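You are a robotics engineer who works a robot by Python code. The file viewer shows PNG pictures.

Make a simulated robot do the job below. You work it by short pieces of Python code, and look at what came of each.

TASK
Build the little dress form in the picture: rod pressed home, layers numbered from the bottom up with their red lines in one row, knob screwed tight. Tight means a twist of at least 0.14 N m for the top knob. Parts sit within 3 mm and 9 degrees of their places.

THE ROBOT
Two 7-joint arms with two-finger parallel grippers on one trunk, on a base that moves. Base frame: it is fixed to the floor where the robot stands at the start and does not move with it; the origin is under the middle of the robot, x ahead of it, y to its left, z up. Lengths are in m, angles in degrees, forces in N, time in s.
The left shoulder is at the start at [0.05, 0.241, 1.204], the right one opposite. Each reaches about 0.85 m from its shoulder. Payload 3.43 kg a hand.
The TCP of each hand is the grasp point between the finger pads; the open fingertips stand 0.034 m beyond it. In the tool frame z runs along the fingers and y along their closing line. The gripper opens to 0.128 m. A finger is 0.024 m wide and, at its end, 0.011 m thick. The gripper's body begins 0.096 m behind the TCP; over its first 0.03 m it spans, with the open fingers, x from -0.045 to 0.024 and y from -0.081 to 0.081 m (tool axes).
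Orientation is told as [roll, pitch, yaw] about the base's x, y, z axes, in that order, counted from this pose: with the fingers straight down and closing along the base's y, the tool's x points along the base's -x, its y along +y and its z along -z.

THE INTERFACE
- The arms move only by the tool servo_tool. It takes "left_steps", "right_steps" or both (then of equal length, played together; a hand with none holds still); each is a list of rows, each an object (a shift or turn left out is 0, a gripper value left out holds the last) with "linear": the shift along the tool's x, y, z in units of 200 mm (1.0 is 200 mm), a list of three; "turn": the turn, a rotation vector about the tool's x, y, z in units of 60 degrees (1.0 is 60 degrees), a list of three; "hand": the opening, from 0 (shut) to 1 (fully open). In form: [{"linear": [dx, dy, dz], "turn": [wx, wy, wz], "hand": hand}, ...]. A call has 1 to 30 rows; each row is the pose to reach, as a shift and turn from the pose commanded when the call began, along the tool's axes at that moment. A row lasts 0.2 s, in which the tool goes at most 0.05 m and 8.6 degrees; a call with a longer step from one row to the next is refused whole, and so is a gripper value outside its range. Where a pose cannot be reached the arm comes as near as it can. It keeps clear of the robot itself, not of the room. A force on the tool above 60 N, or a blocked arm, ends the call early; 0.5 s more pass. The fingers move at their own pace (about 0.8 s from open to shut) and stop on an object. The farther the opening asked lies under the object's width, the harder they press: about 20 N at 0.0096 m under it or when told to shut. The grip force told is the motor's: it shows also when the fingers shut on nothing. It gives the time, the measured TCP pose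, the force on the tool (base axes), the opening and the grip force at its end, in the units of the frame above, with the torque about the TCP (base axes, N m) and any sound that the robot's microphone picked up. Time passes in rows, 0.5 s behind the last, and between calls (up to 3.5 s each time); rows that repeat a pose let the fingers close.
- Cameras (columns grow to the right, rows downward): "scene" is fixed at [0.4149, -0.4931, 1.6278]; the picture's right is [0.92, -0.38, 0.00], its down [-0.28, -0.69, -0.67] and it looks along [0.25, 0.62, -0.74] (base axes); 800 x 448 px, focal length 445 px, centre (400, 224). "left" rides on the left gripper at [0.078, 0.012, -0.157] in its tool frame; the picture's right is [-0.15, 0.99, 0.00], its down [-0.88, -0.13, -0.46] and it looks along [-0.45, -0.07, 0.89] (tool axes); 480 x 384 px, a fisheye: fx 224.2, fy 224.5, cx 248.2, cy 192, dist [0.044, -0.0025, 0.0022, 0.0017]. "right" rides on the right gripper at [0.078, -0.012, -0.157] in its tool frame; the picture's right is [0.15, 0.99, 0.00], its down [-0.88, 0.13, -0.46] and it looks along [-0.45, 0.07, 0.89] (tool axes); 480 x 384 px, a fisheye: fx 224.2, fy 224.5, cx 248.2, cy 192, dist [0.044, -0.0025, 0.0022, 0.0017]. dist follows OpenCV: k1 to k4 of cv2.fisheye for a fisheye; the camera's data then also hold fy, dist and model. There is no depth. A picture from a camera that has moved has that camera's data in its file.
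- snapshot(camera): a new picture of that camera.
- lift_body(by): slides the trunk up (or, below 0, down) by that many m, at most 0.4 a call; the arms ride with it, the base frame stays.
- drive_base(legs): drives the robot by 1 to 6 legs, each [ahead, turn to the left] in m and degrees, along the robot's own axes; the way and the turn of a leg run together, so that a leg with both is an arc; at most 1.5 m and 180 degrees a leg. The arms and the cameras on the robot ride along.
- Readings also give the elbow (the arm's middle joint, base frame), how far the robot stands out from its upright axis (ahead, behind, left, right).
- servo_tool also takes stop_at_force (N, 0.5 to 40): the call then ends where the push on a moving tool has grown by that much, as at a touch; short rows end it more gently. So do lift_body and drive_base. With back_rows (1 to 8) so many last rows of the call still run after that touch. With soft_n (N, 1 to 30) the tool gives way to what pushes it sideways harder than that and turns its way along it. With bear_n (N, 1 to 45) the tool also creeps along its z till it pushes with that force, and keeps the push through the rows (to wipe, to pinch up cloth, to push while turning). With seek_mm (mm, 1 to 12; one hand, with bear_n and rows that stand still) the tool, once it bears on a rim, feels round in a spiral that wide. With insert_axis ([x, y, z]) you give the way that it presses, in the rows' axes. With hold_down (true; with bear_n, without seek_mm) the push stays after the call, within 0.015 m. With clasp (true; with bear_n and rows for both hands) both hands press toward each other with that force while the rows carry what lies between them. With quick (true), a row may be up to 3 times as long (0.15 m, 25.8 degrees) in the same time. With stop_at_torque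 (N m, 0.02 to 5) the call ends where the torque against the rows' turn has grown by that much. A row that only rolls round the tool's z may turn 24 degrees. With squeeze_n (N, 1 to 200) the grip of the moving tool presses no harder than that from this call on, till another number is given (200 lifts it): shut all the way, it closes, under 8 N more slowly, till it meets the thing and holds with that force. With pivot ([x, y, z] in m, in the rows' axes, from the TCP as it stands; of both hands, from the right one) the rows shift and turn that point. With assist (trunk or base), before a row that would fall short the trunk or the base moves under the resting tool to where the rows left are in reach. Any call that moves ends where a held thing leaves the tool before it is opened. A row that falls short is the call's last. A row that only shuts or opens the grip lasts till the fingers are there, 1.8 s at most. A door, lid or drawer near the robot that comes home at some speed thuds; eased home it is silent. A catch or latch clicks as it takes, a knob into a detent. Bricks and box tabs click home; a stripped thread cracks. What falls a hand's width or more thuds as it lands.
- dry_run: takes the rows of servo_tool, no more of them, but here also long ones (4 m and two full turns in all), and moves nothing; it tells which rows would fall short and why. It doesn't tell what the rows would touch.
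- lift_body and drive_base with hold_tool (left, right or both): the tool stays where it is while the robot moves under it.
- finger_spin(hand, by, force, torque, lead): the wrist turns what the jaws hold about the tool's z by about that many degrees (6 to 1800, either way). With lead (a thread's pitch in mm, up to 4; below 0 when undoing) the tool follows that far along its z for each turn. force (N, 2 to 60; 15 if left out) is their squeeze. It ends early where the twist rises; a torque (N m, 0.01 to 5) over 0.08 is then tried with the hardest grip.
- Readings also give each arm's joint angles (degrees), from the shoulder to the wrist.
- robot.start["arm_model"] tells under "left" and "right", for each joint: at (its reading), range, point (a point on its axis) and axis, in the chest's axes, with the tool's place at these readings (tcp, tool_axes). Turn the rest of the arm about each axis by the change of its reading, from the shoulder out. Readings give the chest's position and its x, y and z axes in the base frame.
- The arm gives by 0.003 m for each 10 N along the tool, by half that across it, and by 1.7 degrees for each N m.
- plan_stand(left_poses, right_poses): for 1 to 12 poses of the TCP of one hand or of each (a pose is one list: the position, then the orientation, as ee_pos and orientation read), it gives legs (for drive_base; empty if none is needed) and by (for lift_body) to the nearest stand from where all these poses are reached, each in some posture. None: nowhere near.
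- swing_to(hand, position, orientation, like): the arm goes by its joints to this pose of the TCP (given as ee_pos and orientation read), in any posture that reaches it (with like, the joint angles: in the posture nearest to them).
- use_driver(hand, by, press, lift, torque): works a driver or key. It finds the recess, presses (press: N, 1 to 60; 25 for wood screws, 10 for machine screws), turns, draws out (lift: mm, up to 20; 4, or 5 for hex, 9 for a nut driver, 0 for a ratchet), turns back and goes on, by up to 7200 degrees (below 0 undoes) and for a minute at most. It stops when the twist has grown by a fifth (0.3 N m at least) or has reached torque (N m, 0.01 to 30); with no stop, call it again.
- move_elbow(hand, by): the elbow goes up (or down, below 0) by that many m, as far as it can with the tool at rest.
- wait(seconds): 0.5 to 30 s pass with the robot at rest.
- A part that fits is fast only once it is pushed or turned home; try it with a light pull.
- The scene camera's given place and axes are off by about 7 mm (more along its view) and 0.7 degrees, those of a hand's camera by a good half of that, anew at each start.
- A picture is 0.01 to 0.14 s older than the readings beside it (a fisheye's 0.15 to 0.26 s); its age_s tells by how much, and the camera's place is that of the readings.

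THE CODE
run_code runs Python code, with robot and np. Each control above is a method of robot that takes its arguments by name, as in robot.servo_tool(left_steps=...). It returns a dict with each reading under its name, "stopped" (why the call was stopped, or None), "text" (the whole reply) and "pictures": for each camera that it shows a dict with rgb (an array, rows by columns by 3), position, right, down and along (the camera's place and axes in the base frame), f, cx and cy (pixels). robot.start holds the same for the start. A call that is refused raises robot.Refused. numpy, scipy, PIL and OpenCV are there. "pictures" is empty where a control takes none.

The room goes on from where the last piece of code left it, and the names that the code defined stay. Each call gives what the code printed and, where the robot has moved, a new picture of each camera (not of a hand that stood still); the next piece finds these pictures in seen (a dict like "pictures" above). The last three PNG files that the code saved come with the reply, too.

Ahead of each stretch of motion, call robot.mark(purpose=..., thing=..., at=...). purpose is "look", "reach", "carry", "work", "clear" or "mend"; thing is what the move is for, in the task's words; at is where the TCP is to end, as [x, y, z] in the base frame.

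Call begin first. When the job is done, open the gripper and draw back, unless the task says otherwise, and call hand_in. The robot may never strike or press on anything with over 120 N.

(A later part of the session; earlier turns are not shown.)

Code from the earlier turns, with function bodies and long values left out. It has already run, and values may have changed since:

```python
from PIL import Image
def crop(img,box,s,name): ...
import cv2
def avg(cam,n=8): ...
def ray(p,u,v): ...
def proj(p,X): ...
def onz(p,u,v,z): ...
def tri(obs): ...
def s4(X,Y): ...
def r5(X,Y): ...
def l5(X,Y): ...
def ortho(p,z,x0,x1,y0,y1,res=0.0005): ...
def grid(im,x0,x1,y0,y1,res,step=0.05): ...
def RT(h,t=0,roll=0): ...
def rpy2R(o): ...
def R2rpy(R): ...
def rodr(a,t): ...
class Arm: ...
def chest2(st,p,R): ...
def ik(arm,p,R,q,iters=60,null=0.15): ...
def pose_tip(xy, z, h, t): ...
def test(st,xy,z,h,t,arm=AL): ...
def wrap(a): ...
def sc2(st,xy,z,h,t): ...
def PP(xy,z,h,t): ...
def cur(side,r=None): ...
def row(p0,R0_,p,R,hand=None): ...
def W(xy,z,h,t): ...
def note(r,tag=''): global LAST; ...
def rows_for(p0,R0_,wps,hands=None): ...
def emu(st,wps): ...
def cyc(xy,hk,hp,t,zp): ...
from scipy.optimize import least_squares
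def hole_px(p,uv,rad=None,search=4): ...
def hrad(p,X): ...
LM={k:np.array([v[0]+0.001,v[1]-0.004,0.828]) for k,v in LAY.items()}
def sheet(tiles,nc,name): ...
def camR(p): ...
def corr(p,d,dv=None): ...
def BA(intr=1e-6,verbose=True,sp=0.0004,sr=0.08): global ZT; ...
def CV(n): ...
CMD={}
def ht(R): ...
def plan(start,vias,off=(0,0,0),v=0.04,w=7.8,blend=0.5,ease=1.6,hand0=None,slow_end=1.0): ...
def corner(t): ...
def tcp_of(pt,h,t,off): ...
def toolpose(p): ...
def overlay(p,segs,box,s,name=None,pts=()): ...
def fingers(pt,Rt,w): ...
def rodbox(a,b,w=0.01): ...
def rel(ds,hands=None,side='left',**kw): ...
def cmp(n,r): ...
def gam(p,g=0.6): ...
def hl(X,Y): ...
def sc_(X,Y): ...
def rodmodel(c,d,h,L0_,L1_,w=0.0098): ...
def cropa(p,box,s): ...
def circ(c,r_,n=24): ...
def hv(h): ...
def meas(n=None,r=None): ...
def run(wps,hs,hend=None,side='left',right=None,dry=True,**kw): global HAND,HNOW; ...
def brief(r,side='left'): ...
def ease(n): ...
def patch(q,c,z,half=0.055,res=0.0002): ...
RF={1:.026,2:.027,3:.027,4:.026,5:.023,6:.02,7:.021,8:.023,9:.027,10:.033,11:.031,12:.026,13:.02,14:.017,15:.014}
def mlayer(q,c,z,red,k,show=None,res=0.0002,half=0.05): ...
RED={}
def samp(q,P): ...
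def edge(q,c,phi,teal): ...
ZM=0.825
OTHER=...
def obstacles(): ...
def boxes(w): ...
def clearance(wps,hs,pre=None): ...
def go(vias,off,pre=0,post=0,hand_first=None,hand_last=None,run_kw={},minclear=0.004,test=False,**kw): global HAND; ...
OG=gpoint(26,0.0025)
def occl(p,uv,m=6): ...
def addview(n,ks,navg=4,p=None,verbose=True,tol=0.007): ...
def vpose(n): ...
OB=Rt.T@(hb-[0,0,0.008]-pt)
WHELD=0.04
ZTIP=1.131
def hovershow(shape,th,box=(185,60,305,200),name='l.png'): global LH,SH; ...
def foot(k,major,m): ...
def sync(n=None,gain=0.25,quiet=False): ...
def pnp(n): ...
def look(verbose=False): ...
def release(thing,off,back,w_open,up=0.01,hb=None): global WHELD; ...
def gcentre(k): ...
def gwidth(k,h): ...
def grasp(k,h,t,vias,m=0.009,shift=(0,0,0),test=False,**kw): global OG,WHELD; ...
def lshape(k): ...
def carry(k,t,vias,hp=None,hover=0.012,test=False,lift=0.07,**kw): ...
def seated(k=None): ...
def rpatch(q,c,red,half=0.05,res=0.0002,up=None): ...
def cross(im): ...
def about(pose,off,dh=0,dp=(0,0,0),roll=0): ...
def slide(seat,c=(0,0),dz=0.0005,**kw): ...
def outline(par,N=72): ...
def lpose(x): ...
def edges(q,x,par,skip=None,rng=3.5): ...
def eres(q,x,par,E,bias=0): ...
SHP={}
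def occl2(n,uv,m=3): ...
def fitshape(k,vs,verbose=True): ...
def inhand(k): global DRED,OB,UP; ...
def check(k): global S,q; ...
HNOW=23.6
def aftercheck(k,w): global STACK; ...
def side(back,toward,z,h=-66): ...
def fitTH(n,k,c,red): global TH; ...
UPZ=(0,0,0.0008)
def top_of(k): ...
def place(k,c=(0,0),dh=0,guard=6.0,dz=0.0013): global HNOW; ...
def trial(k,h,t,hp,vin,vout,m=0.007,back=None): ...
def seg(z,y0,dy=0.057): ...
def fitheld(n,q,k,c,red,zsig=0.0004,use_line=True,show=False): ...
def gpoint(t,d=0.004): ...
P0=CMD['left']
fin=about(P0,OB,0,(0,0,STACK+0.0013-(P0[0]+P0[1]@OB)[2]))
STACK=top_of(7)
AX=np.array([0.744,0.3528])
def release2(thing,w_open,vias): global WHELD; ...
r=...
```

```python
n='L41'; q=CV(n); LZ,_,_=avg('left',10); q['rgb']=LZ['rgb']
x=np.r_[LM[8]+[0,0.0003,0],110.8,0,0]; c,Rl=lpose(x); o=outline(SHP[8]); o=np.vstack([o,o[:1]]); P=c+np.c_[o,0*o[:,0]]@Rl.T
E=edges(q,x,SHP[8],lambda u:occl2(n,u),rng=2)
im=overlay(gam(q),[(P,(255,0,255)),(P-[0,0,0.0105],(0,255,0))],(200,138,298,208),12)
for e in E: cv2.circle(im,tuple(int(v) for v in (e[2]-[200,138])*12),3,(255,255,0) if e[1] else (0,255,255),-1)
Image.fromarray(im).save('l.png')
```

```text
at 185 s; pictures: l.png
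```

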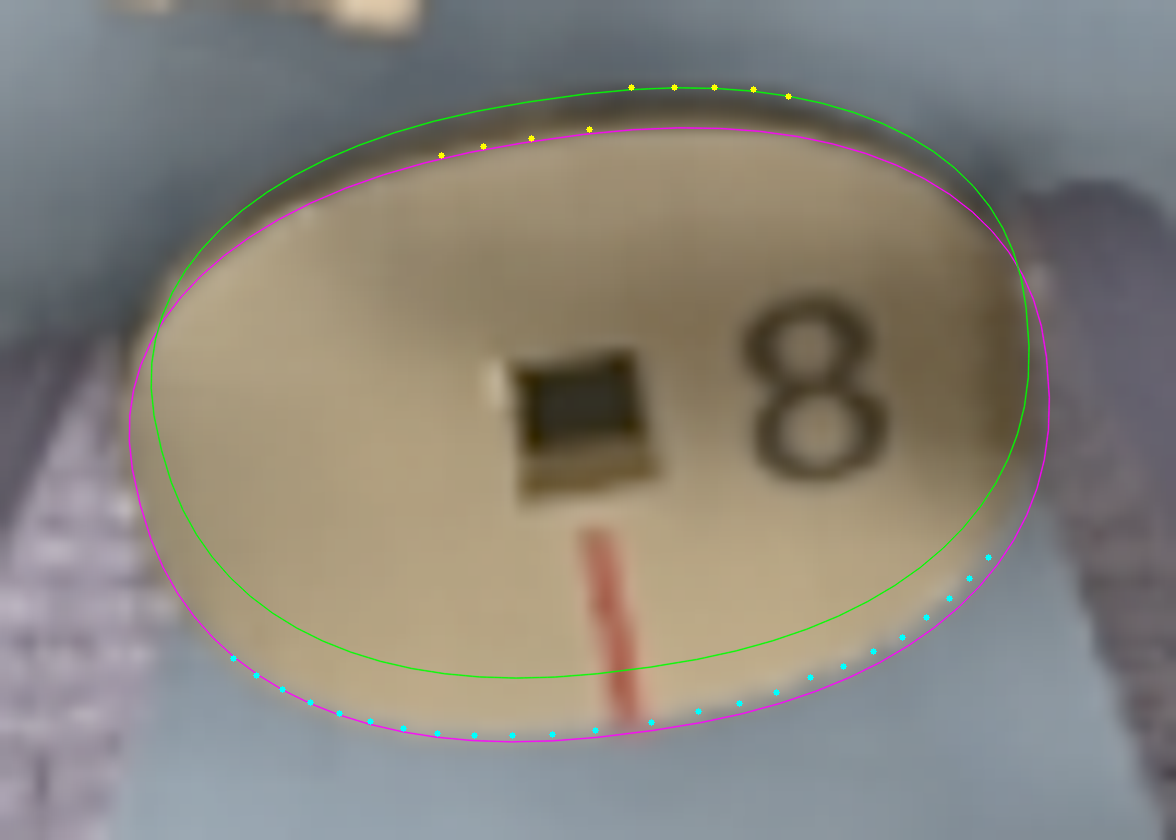

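```python
TSIG=0.3
def fitheld(n,q,k,c,red,zsig=0.0006,use_line=True,show=False):
    x=np.r_[c,red,0,0]; x0=x.copy(); par=SHP[k]
    try:
        ch,rl,sd=mlayer(q,np.array(c),c[2],red,k); okl=0.0088<sd<0.0125 and np.linalg.norm(ch-c)<0.004 and use_line and abs(wrap(rl-red))<8
    except Exception: okl=False
    if okl: x[:2]=ch[:2]; uh=proj(q,ch); rr=(0.010+RF[k]-0.002)/2; ul=proj(q,ch+rr*hv(rl)); nl=np.array([ul[1]-uh[1],uh[0]-ul[0]]); nl/=np.linalg.norm(nl)
    for it in range(4):
        E=edges(q,x,par,lambda u:occl2(n,u),rng=2.5 if it<2 else 1.6)
        def res(x):
            e=eres(q,x,par,E)/0.2; e=np.sign(e)*1.5*np.sqrt(np.log1p((e/1.5)**2))
            out=[e,[(x[2]-x0[2])/zsig,x[4]/TSIG,x[5]/TSIG,(x[3]-x0[3])/1.5]]
            if okl:
                cc,R_=lpose(x); out+=[(proj(q,cc)-uh)/0.3,[(proj(q,cc+rr*R_[:,0])-ul)@nl/0.15]]
            return np.concatenate(out)
        s=least_squares(res,x,x_scale='jac'); x=s.x
    sd=np.sqrt(np.diag(np.linalg.inv(s.jac.T@s.jac)))
    if show: print(n,'shift',np.round((x[:3]-c)*1000,1),'red %.1f+-%.1f'%(wrap(x[3]),sd[3]),'tilt',x[4:].round(1),'n',len(E),'line',okl,'mad %.2f'%(0.2*np.median(abs(s.fun))))
    return x,len(E)
def sync_off(*a,**k): pass
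_s=sync; sync=sync_off; ok=inhand(8); sync=_s
if ok:
    r=carry(8,0,[([0.74,0.21,1.18],0.85)],hp=-66)
    if r: check(8)
```

```text
L42 shift [ 0.7  0.5 -1.2] red 111.4+-0.3 tilt [ 0.1 -0.3] n 32 line True mad 0.09
in hand: OB [0.0011 0.0005 0.0363] DRED 0.8 roll -0.3 pitch 0.0 corner z 0.8261 marks 1
held part passes the rod at 0.157
t 190.7  pos [0.7439, 0.3527, 1.1801] ori [-0.1, -0.3, -66.6] F [0.0, -0.2, -0.6] M [-0.02, 0.01, 0.0] w 0.0666 gf 19.5 q [121, 51, -104, 56, 101, -109, -51]
hover: cam-cmd [-0.7  0.6  0.4] read-cmd [-0.1  1.   0.8] [-0.14 -0.01  0.27]
H shift [-0.2 -0.7 -1.1] red -65.0+-0.5 tilt [0.2 0.1] n 29 line False mad 0.10
at 191 s; pictures: scene, left, l.png
```

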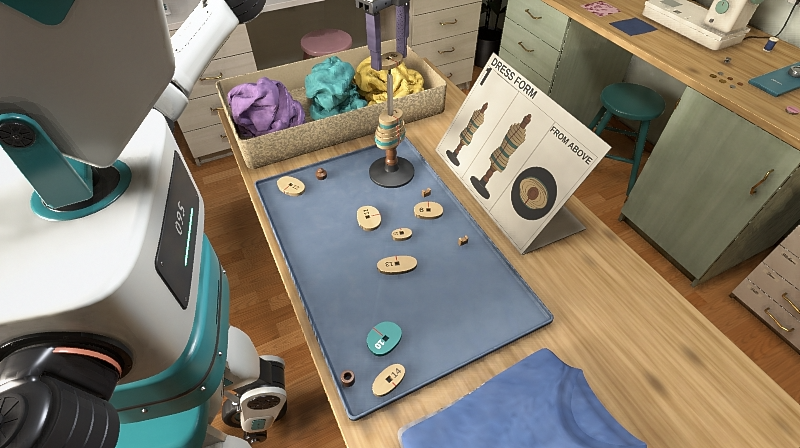

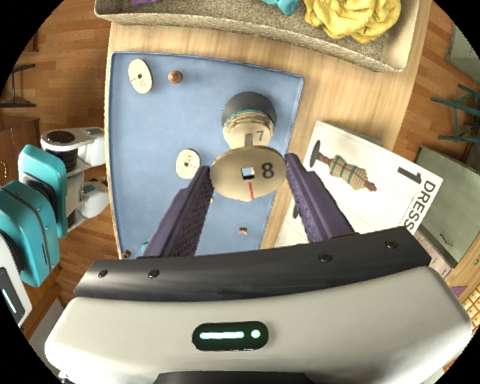

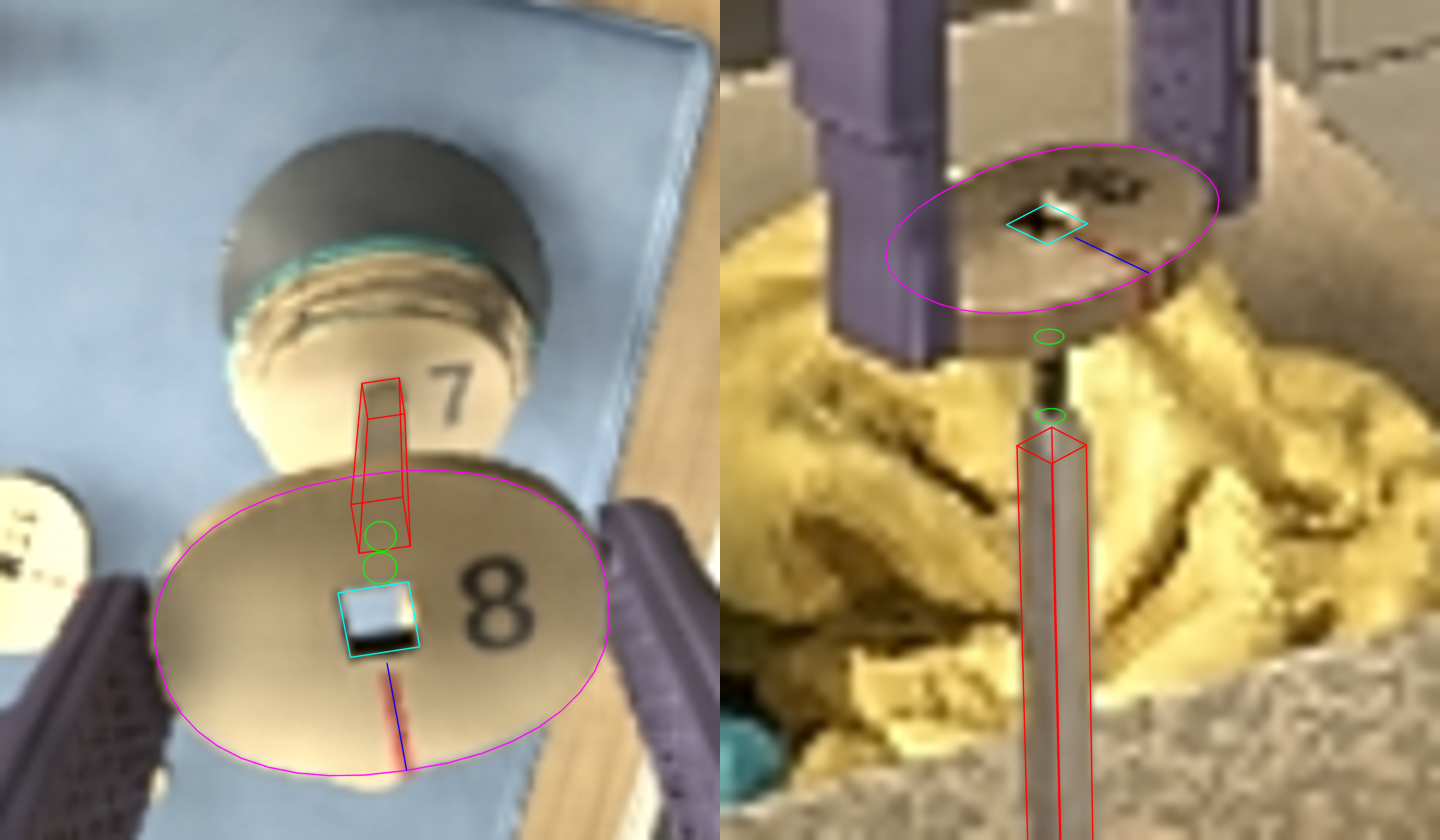

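```python
r=place(8,(0.0001,-0.0003),dh=-0.4,dz=0.0005)
n=seated()
```

```text
t 193.1  pos [0.7437, 0.3501, 1.1318] ori [-0.1, -0.2, -67.0] F [0.1, 0.2, 0.2] M [-0.04, -0.01, 0.04] w 0.0666 gf 19.7 q [117, 55, -104, 63, 100, -104, -49]
t 194.8  pos [0.7449, 0.3505, 1.0465] ori [-0.1, -0.2, -67.0] F [-0.48, 0.56, 0.42] M [0.02, -0.05, 0.01] w 0.0666 gf 20.1 q [109, 59, -106, 70, 99, -93, -46]
bottom read [0.7449 0.3515 1.0102] cmd [0.7441 0.3525 1.01  ] vision [0.7444 0.3517 1.0098] marks 1
at 195 s; pictures: scene, left, l.png
```

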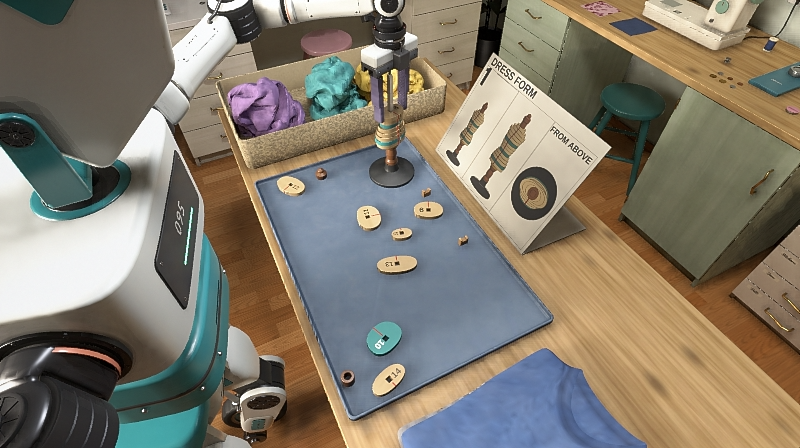

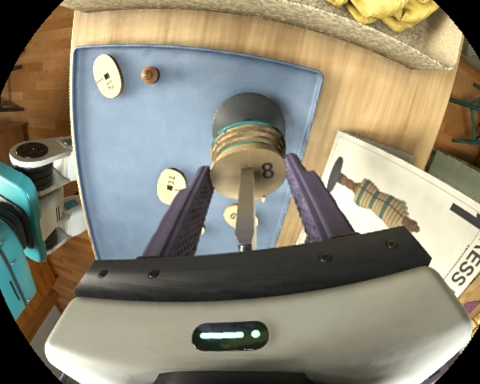

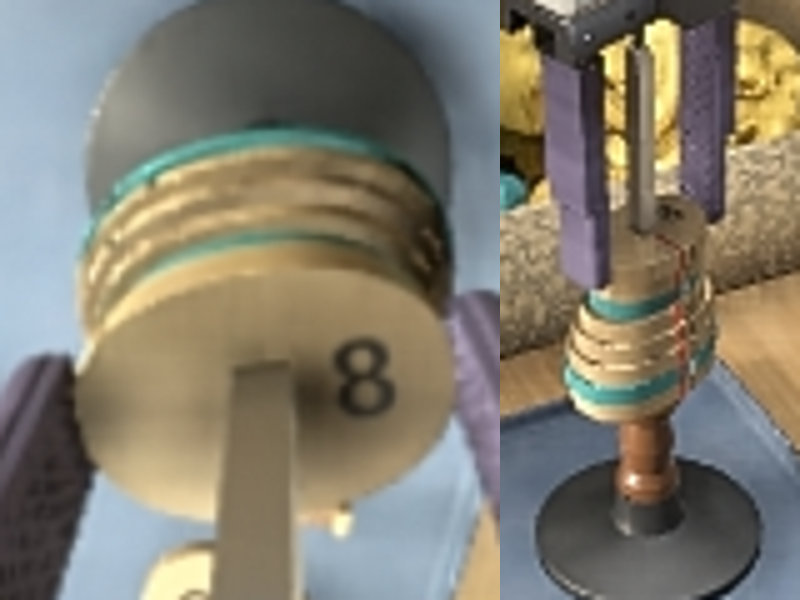

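```python
STACK=top_of(8); UPZ=(0,0,0.0005)
r=release2('layer 8',0.086,[([0,0,0.022],0,0),(0.05*hv(-66)+[0,0,0.025],0,0)])
if r: r=grasp(9,RED[9]-90,0,[([0.772,0.215,1.02],-50,0)],m=0.005,shift=UPZ)
if r and inhand(9):
    r=carry(9,0,[([0.745,0.225,1.18],0.8)],hp=-156)
    if r: check(9)
```

```text
near {'f+': (0, 1, [0.78, 0.37, 1.01]), 'f-': (0, 1, [0.71, 0.34, 1.01]), 'body': (5, 1, [0.74, 0.35, 1.13])} rows 6
t 196.8  pos [0.7645, 0.3044, 1.0712] ori [-0.1, -0.1, -67.0] F [-0.2, 0.5, -0.7] M [-0.01, -0.01, 0.0] w 0.0855 gf 0.1 q [109, 51, -104, 65, 100, -96, -43]
near {'f+': (-6, 10, [0.79, 0.23, 0.83])} rows 13
NOT RUN
at 197 s; pictures: scene, left
```

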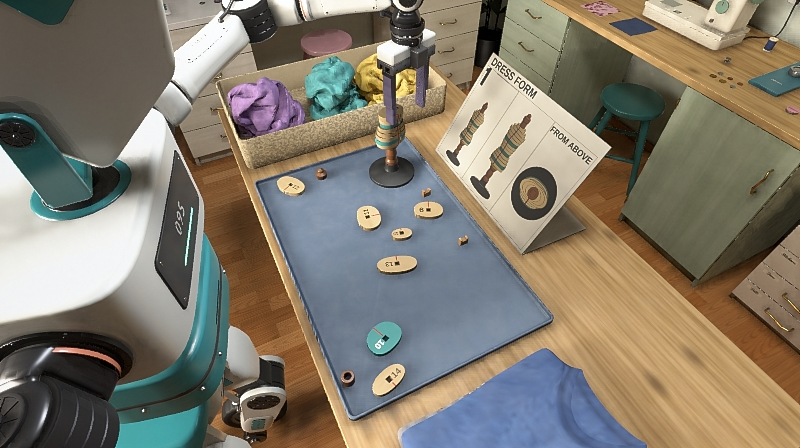

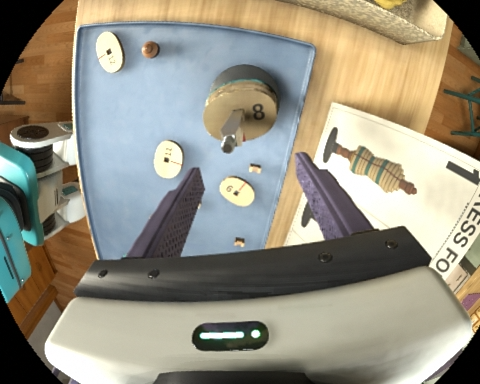

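```python
n=look(); tl=[]
for nn,z in ((n,ZM+0.012),('L40',ZM+0.012),('L24',ZM+0.001)):
    q=CV(nn); c=np.array([0.775,0.195,0]); half=0.06; res=0.00025; im=patch(q,c,z,half,res).copy()
    for major,col in ((0,(0,255,0)),(1,(255,0,255))):
        for poly in foot(9,major,0.005): cv2.polylines(im,[np.int32([[(half+c[1]-p[1])/res,(half+c[0]-p[0])/res] for p in poly])],False,col,1,cv2.LINE_AA)
    tl.append(im[:480,:480])
sheet(tl,3,'t.png')
```

```text
at 197 s; pictures: t.png
```

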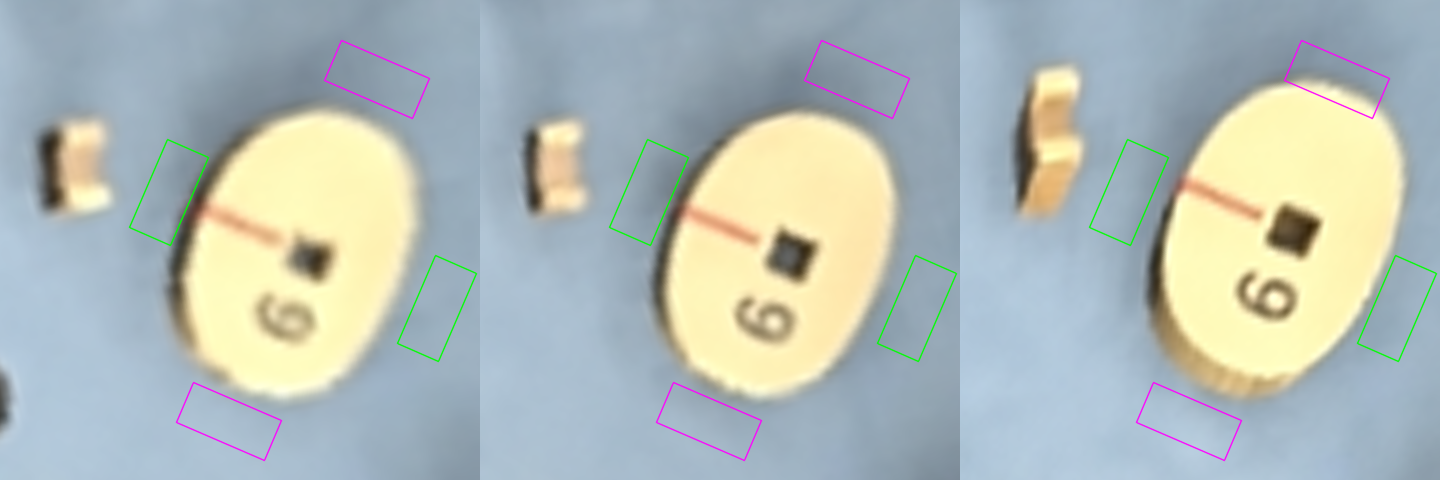

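```python
del OTHER['rest2']
for i,x in enumerate((0.785,0.793,0.801)): OTHER['r2%d'%i]=([x,0.237],0.005,0.846)
r=grasp(9,RED[9]-90,0,[([0.772,0.215,1.02],-50,0)],m=0.005,shift=UPZ)
if r and inhand(9):
    r=carry(9,0,[([0.745,0.225,1.18],0.8)],hp=-156)
    if r: check(9)
```

```text
near {'f+': (8, 10, [0.78, 0.24, 0.84])} rows 13
t 200.5  pos [0.7714, 0.1803, 0.8608] ori [-0.1, -0.1, -23.5] F [0.28, -0.08, 0.0] M [-0.01, -0.01, -0.02] w 0.0509 gf 19.9 q [88, 36, -110, 64, 98, -70, 13]
L45 shift [ 0.6  0.2 -0.5] red 67.3+-0.4 tilt [0.4 0.2] n 28 line True mad 0.06
in hand: OB [-0.0013 -0.0026  0.0358] DRED 90.8 roll 0.3 pitch 0.3 corner z 0.8262 marks 2
sync [-1.   1.1  0.3] [-0.13 -0.05 -0.12]
held part passes the rod at 0.133
near {'f+': (13, 1, [0.78, 0.24, 0.84])} rows 22
t 205.4  pos [0.7454, 0.3501, 1.1777] ori [-0.2, 0.1, -156.7] F [-0.2, 0.3, -1.0] M [-0.04, 0.04, -0.02] w 0.0509 gf 20.0 q [118, 51, -99, 56, 97, -111, -141]
hover: cam-cmd [-0.9 -0.4 -2.6] read-cmd [-0.8 -0.8 -1.1] [ 0.2  -0.    0.05]
H shift [-0.8 -0.2 -0.6] red -65.8+-0.5 tilt [0.  0.1] n 29 line False mad 0.11
at 205 s; pictures: scene, left, l.png
```

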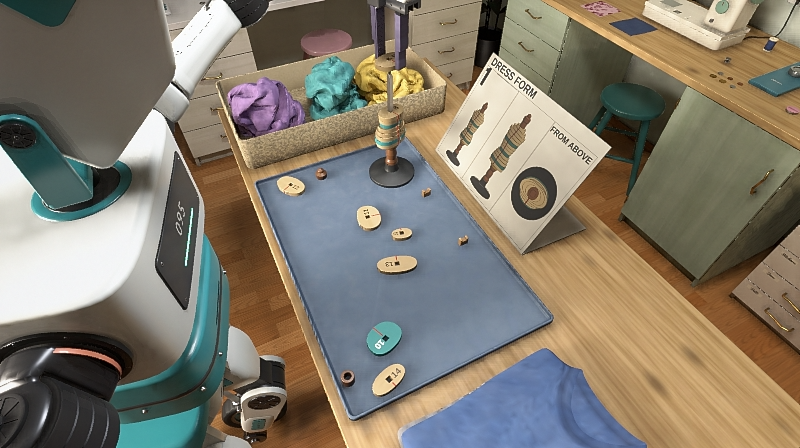

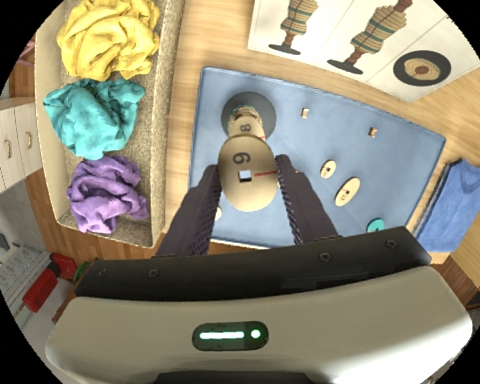

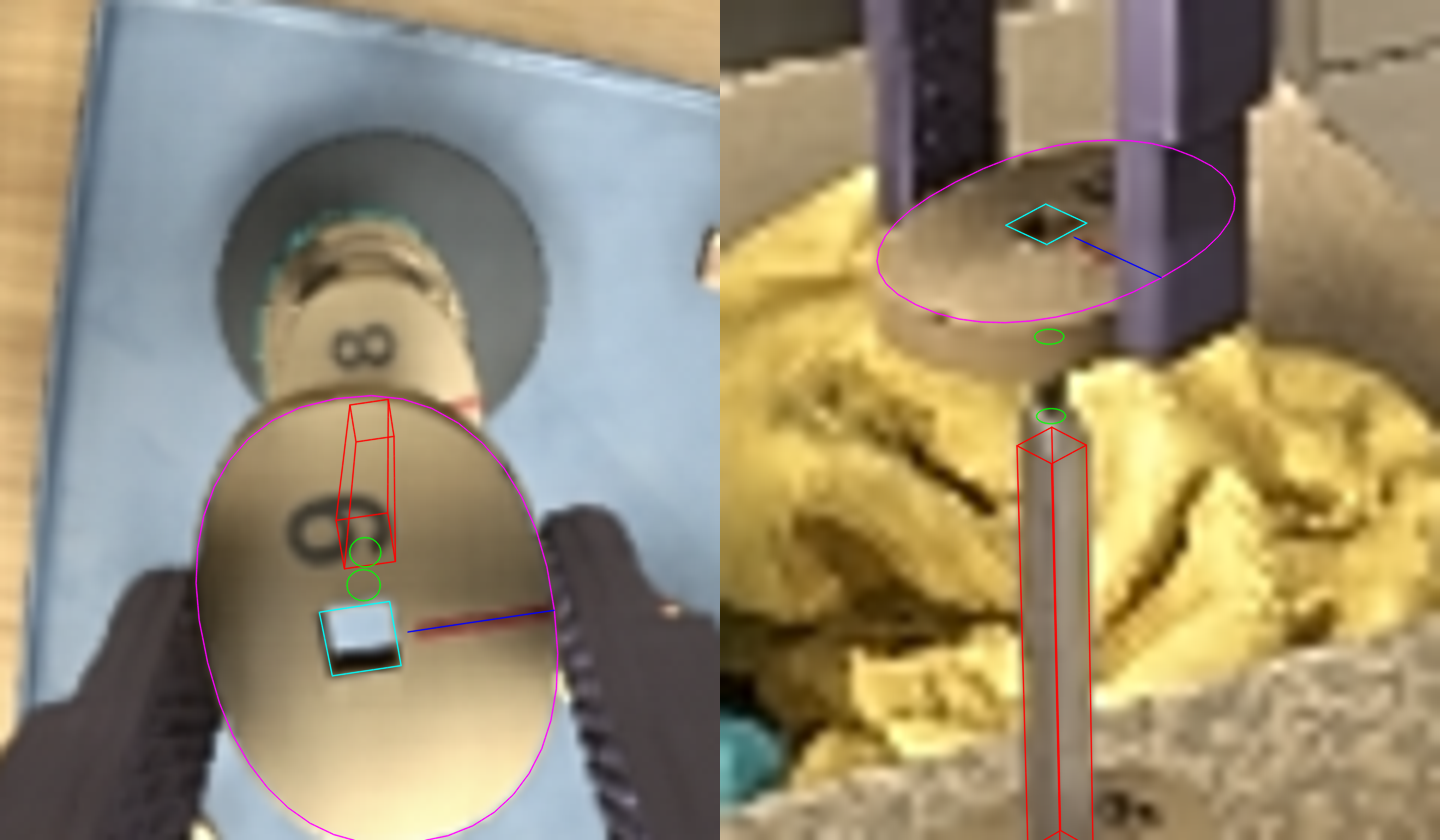

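```python
r=place(9,(0.0011,0.0003),dh=0,dz=0.0008)
n=seated()
```

```text
t 207.7  pos [0.7457, 0.3499, 1.1321] ori [-0.2, 0.1, -156.7] F [-1.7, -0.2, -0.2] M [0.03, 0.01, 0.0] w 0.0509 gf 19.4 q [115, 54, -101, 62, 98, -105, -138]
t 209.4  pos [0.7464, 0.3489, 1.0575] ori [-0.1, 0.0, -156.7] F [-1.47, -1.99, 1.19] M [-0.09, 0.05, -0.02] w 0.0509 gf 20.4 q [107, 58, -101, 69, 97, -97, -136]
bottom read [0.7442 0.3508 1.0217] cmd [0.7451 0.3531 1.0213] vision [0.7442 0.3524 1.0211] marks 2
at 209 s; pictures: scene, left, l.png
```

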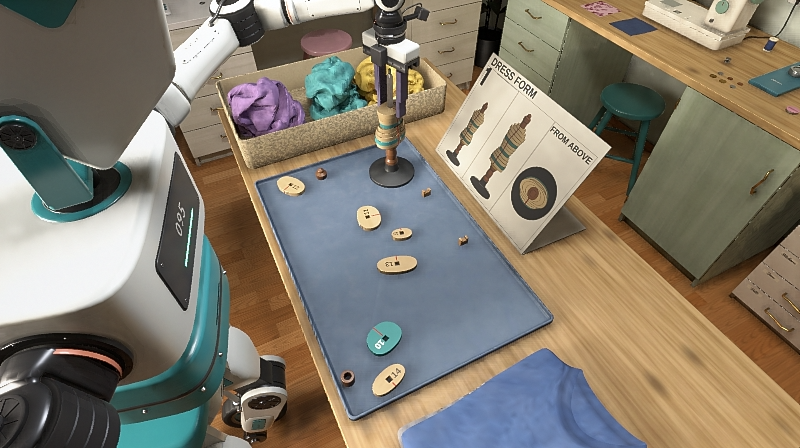

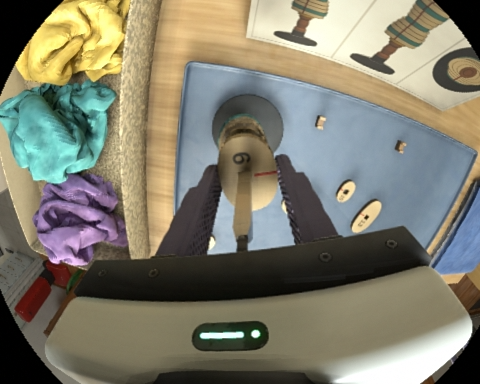

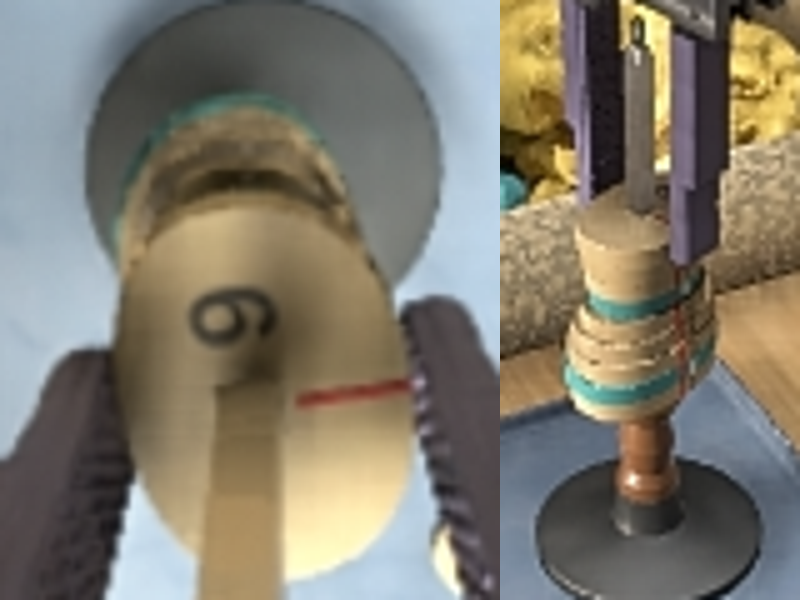

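```python
STACK=top_of(9)
r=release2('layer 9',0.070,[([0,0,0.022],0,0),(0.055*hv(-156)+[0,0,0.025],0,0)])
if r: r=grasp(10,RED[10]-270,0,[([0.63,0.17,1.02],-155,0)],m=0.006,shift=UPZ)
if r and inhand(10):
    r=carry(10,0,[([0.68,0.22,1.18],0.85)],hp=24)
    if r: check(10)
```

```text
near {'f+': (5, 1, [0.76, 0.33, 1.03]), 'f-': (0, 1, [0.73, 0.38, 1.03]), 'body': (16, 1, [0.74, 0.35, 1.13])} rows 6
t 211.5  pos [0.696, 0.3277, 1.0818] ori [-0.1, 0.1, -156.7] F [0.7, -0.5, -0.4] M [-0.01, -0.05, 0.0] w 0.0699 gf 0.1 q [112, 65, -100, 85, 98, -100, -126]
t 216.2  pos [0.5442, -0.101, 0.8611] ori [0.0, -0.1, -154.3] F [-0.24, 0.43, -0.11] M [-0.01, -0.02, 0.02] w 0.057 gf 19.6 q [89, 8, -108, 93, 88, -71, -58]
L47 shift [-0.5 -0.6 -0.4] red 116.4+-0.4 tilt [ 0.2 -0.3] n 24 line True mad 0.16
in hand: OB [-0.0019  0.0051  0.036 ] DRED -89.2 roll -0.0 pitch 0.3 corner z 0.8265 marks 1
sync [ 0.7 -0.1  0.6] [-0.04  0.09 -0.08]
held part passes the rod at 0.201
t 222.3  pos [0.7447, 0.3465, 1.1792] ori [0.1, 0.1, 23.1] F [-0.5, 0.1, -1.1] M [0.01, -0.01, -0.03] w 0.057 gf 20.2 q [124, 49, -111, 57, 105, -106, 38]
hover: cam-cmd [ 1.6 -1.  -0.2] read-cmd [ 0.4 -0.8  0.2] [ 0.07  0.14 -0.09]
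H shift [-0.4  0.1 -0.2] red -66.6+-0.7 tilt [-0.1 -0. ] n 28 line False mad 0.06
at 222 s; pictures: scene, left, l.png
```

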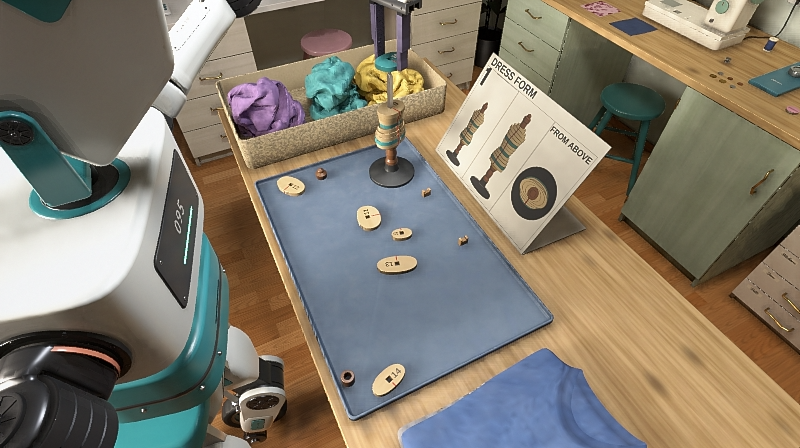

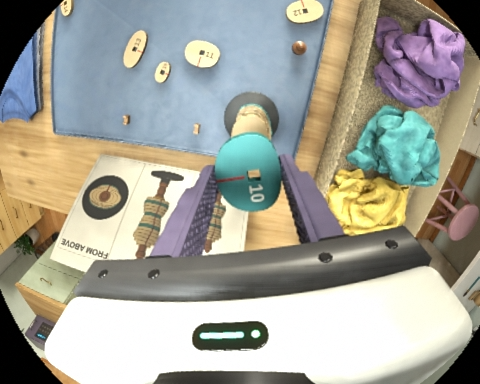

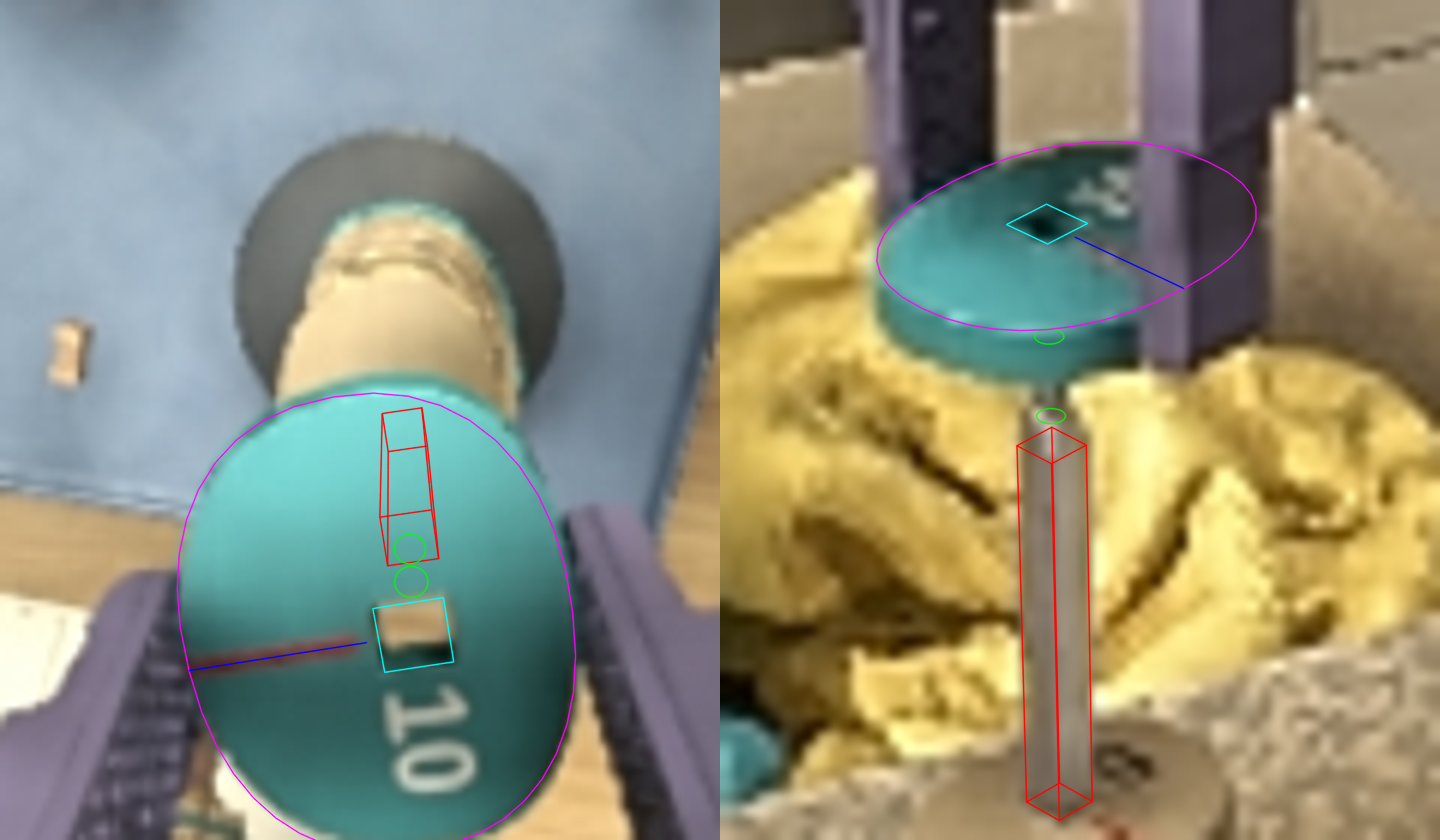

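```python
r=place(10,(0.0001,0.0),dh=0.5,dz=0.0008)
n=seated()
```

```text
t 224.7  pos [0.743, 0.3473, 1.131] ori [-0.1, 0.1, 23.5] F [1.6, -0.7, 1.0] M [0.0, -0.08, -0.01] w 0.057 gf 20.1 q [120, 54, -111, 64, 104, -101, 41]
t 226.3  pos [0.7449, 0.3475, 1.0692] ori [0.0, 0.1, 23.6] F [1.3, -0.01, 0.2] M [0.01, -0.06, 0.0] w 0.057 gf 20.1 q [116, 57, -114, 69, 103, -93, 43]
bottom read [0.7446 0.3529 1.0332] cmd [0.7441 0.3528 1.0323] vision [0.744  0.353  1.0323] marks 3
at 226 s; pictures: scene, left, l.png
```

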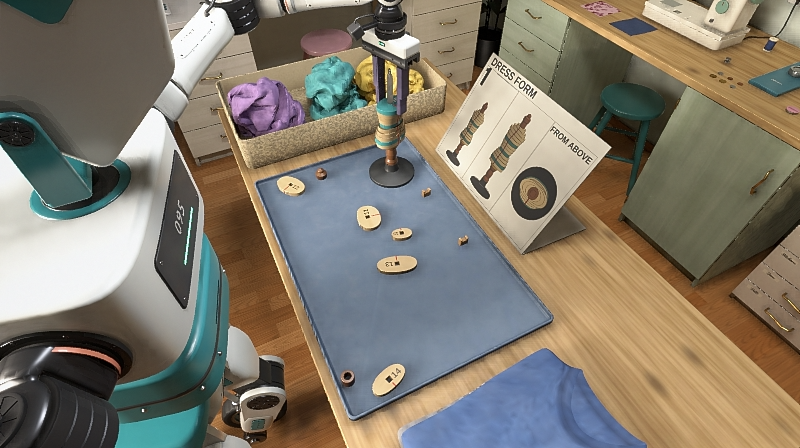

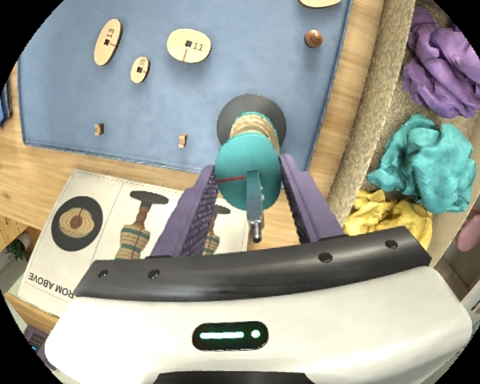

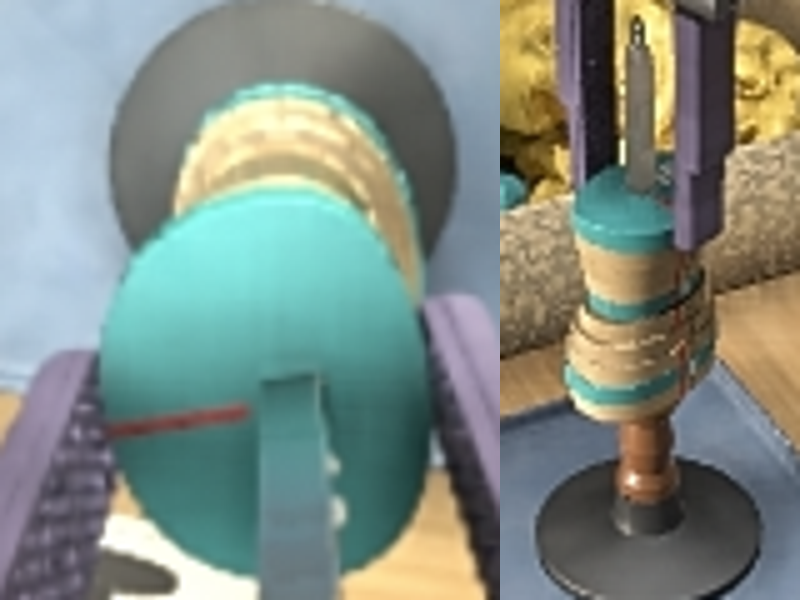

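```python
STACK=top_of(10)
r=release2('layer 10',0.076,[([0,0,0.022],0,0),(0.06*hv(-156)+[0,0,0.025],0,0)]); aftercheck(10,0.076)
if r: r=grasp(11,RED[11],0,[([0.635,0.26,1.04],15,0)],m=0.007,shift=UPZ)
if r and inhand(11):
    r=carry(11,0,[([0.665,0.26,1.18],0.8)],hp=-66)
    if r: check(11)
```

```text
near {'f+': (0, 1, [0.73, 0.38, 1.04]), 'f-': (11, 1, [0.76, 0.33, 1.04])} rows 6
t 228.4  pos [0.6897, 0.3243, 1.0928] ori [0.0, 0.0, 23.6] F [0.9, -0.8, -0.4] M [0.04, -0.02, -0.04] w 0.0756 gf 0.0 q [122, 64, -111, 86, 102, -98, 54]
layer 10 on the stack [  0.7445   0.3536   1.0397 -66.1644  -0.2955   0.3841] 51
t 232.2  pos [0.6264, 0.2133, 0.8611] ori [0.1, 0.2, -4.5] F [-0.18, 0.03, -0.07] M [-0.01, 0.02, 0.0] w 0.0747 gf 20.1 q [100, 58, -123, 107, 87, -65, 53]
L50 shift [0.4 0.3 0.5] red -5.6+-0.3 tilt [ 0.  -0.3] n 25 line True mad 0.07
in hand: OB [0.0015 0.0003 0.0349] DRED -1.0 roll 0.0 pitch -0.3 corner z 0.8263 marks 1
sync [-0.4  0.6  0.6] [0.12 0.19 0.3 ]
held part passes the rod at 0.128
t 235.8  pos [0.7428, 0.3502, 1.1787] ori [0.3, 0.1, -65.3] F [0.1, 0.5, -0.8] M [0.0, 0.01, -0.03] w 0.0747 gf 20.0 q [123, 51, -107, 57, 102, -108, -49]
hover: cam-cmd [-1.7 -1.5 -0.4] read-cmd [-1.5 -1.1  0.8] [ 0.07 -0.17 -0.22]
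H shift [-0.2 -0.8 -0.6] red -65.6+-0.8 tilt [-0.  -0.1] n 25 line False mad 0.06
at 236 s; pictures: scene, left, l.png
```

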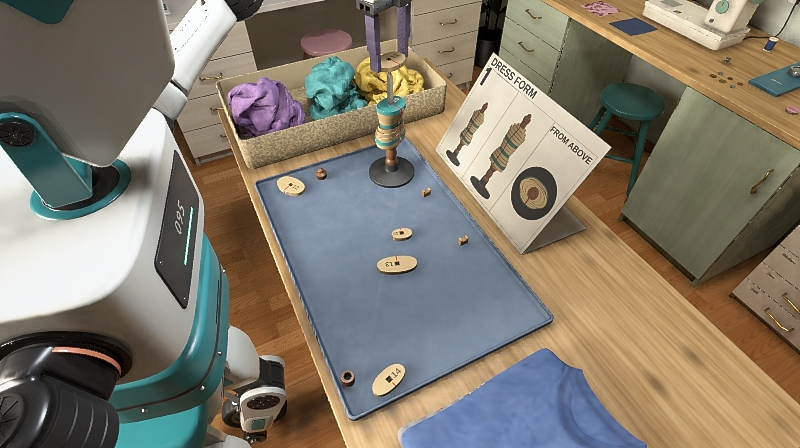

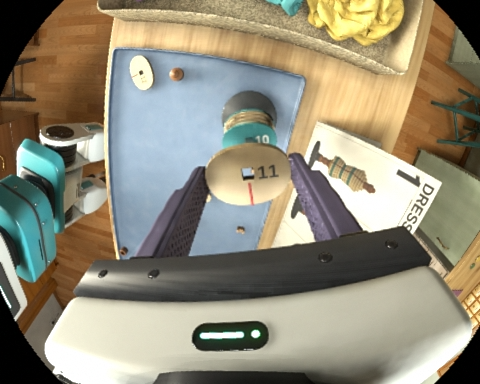

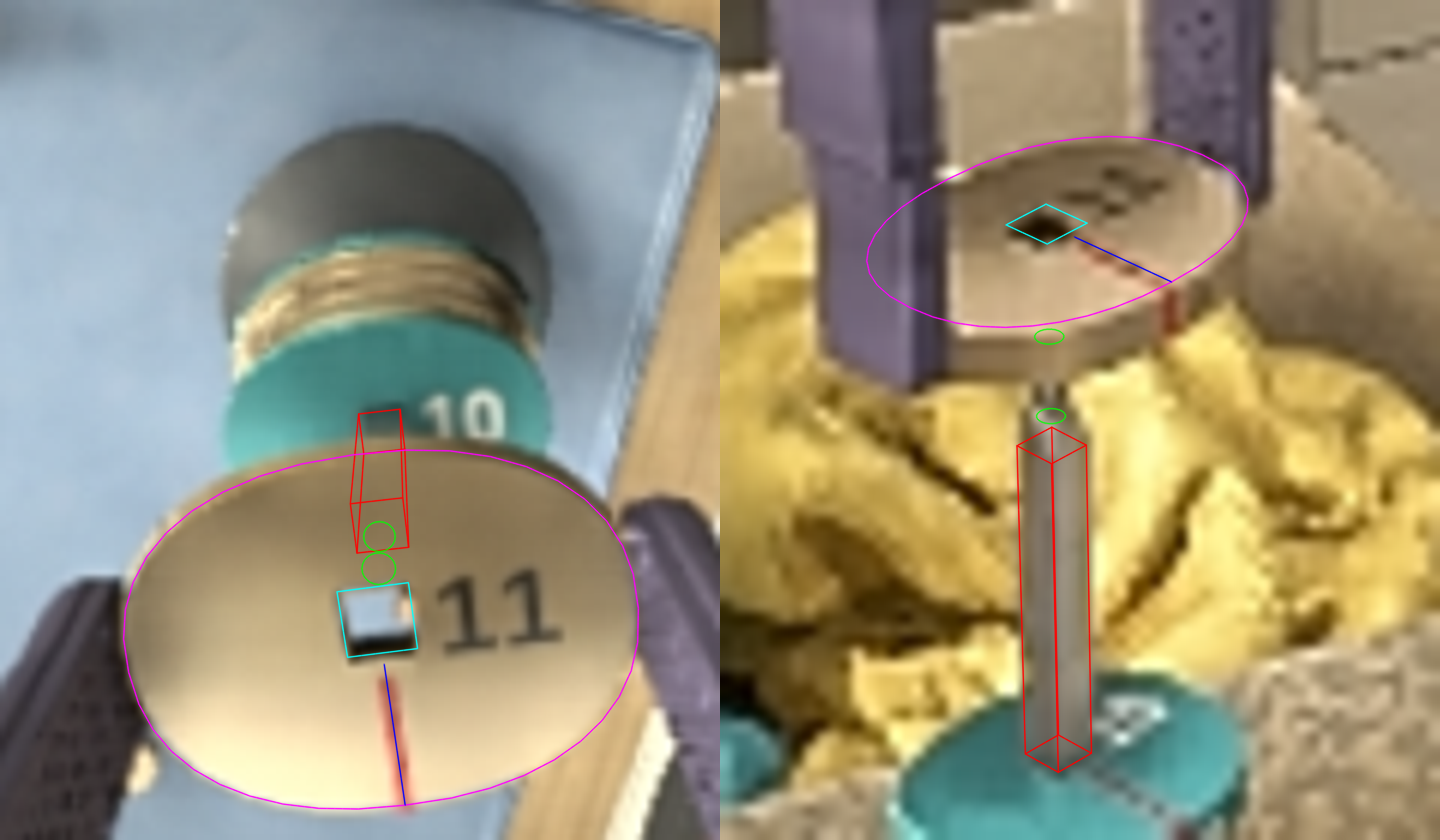

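```python
r=place(11,(0.0008,0.0011),dh=-0.2,dz=0.001)
n=seated()
```

```text
t 238.1  pos [0.7442, 0.3518, 1.1306] ori [-0.1, 0.1, -65.1] F [-2.8, -1.0, 0.7] M [-0.08, 0.11, -0.01] w 0.0747 gf 20.2 q [118, 54, -106, 63, 101, -103, -47]
t 239.6  pos [0.7445, 0.3514, 1.0789] ori [0.0, 0.0, -65.1] F [-2.41, -1.04, 1.0] M [-0.02, 0.08, 0.02] w 0.0747 gf 20.4 q [114, 57, -109, 68, 101, -96, -46]
bottom read [0.7442 0.3529 1.044 ] cmd [0.7448 0.3539 1.0435] vision [0.7443 0.3532 1.0435] marks 1
at 240 s; pictures: scene, left, l.png
```

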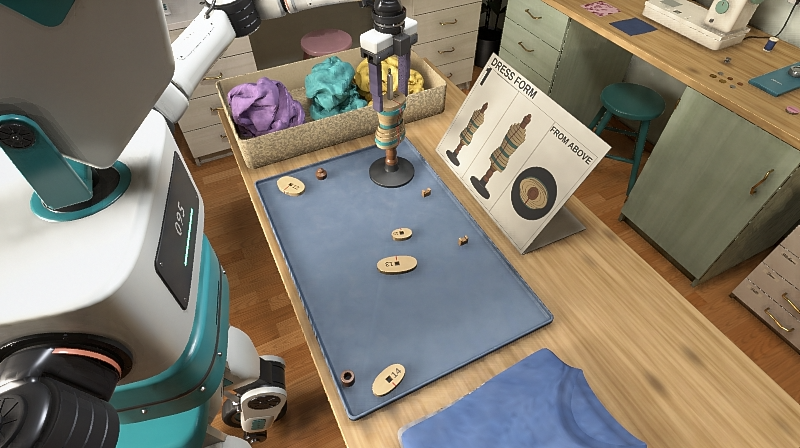

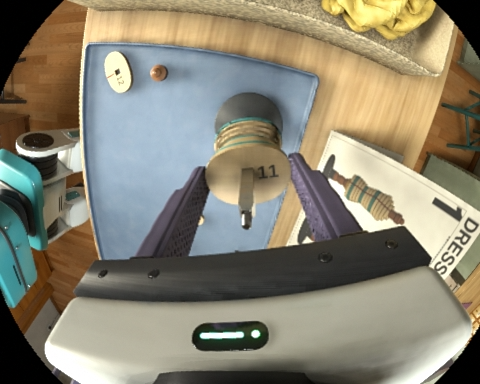

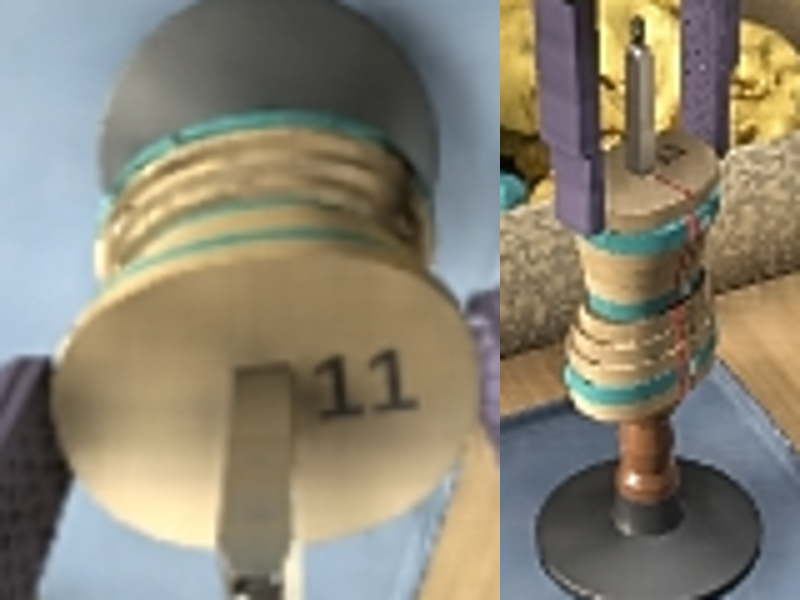

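```python
STACK=top_of(11)
r=release2('layer 11',0.094,[([0,0,0.022],0,0),(0.042*hv(114)+[0,0,0.028],0,0)])
if r: r=grasp(12,RED[12]+90,0,[(side(0.048,0.125,1.06),-63,0)],m=0.007,shift=UPZ)
if r and inhand(12):
    r=carry(12,0,[([0.62,0.37,1.18],0.8)],hp=24)
    if r: check(12)
```

```text
near {'f+': (5, 1, [0.78, 0.37, 1.04]), 'f-': (3, 1, [0.71, 0.34, 1.04])} rows 5
t 241.4  pos [0.7282, 0.3907, 1.1076] ori [0.0, -0.1, -65.3] F [0.2, 0.2, -0.4] M [0.03, -0.01, 0.01] w 0.0938 gf 0.0 q [118, 61, -108, 67, 99, -101, -50]
near {'f+': (20, 3, [0.73, 0.38, 1.04])} rows 15
t 245.4  pos [0.4763, 0.4003, 0.8595] ori [0.1, 0.0, -57.7] F [0.12, 0.11, 0.18] M [0.0, -0.01, -0.01] w 0.0498 gf 19.3 q [104, 111, -123, 125, 73, -76, -29]
L52 shift [-0.3 -0.  -0.1] red -147.1+-0.2 tilt [ 0.1 -0. ] n 31 line True mad 0.07
in hand: OB [-0.0003  0.0004  0.0348] DRED -89.3 roll 0.1 pitch 0.1 corner z 0.8256 marks 0
sync [-1.   0.6 -1. ] [ 0.05 -0.08 -0.08]
held part passes the rod at 0.148
t 249.3  pos [0.7442, 0.3507, 1.1781] ori [-0.1, -0.2, 23.3] F [-0.4, -0.1, -0.3] M [-0.03, 0.0, 0.01] w 0.0498 gf 19.3 q [126, 50, -115, 57, 107, -104, 38]
hover: cam-cmd [-0.4 -1.2 -0.9] read-cmd [ 0.3 -1.6  0.3] [-0.12 -0.19 -0.07]
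H shift [-0.4  0.3 -0.2] red -66.3+-0.3 tilt [ 0.1 -0. ] n 31 line False mad 0.06
at 249 s; pictures: scene, left, l.png
```

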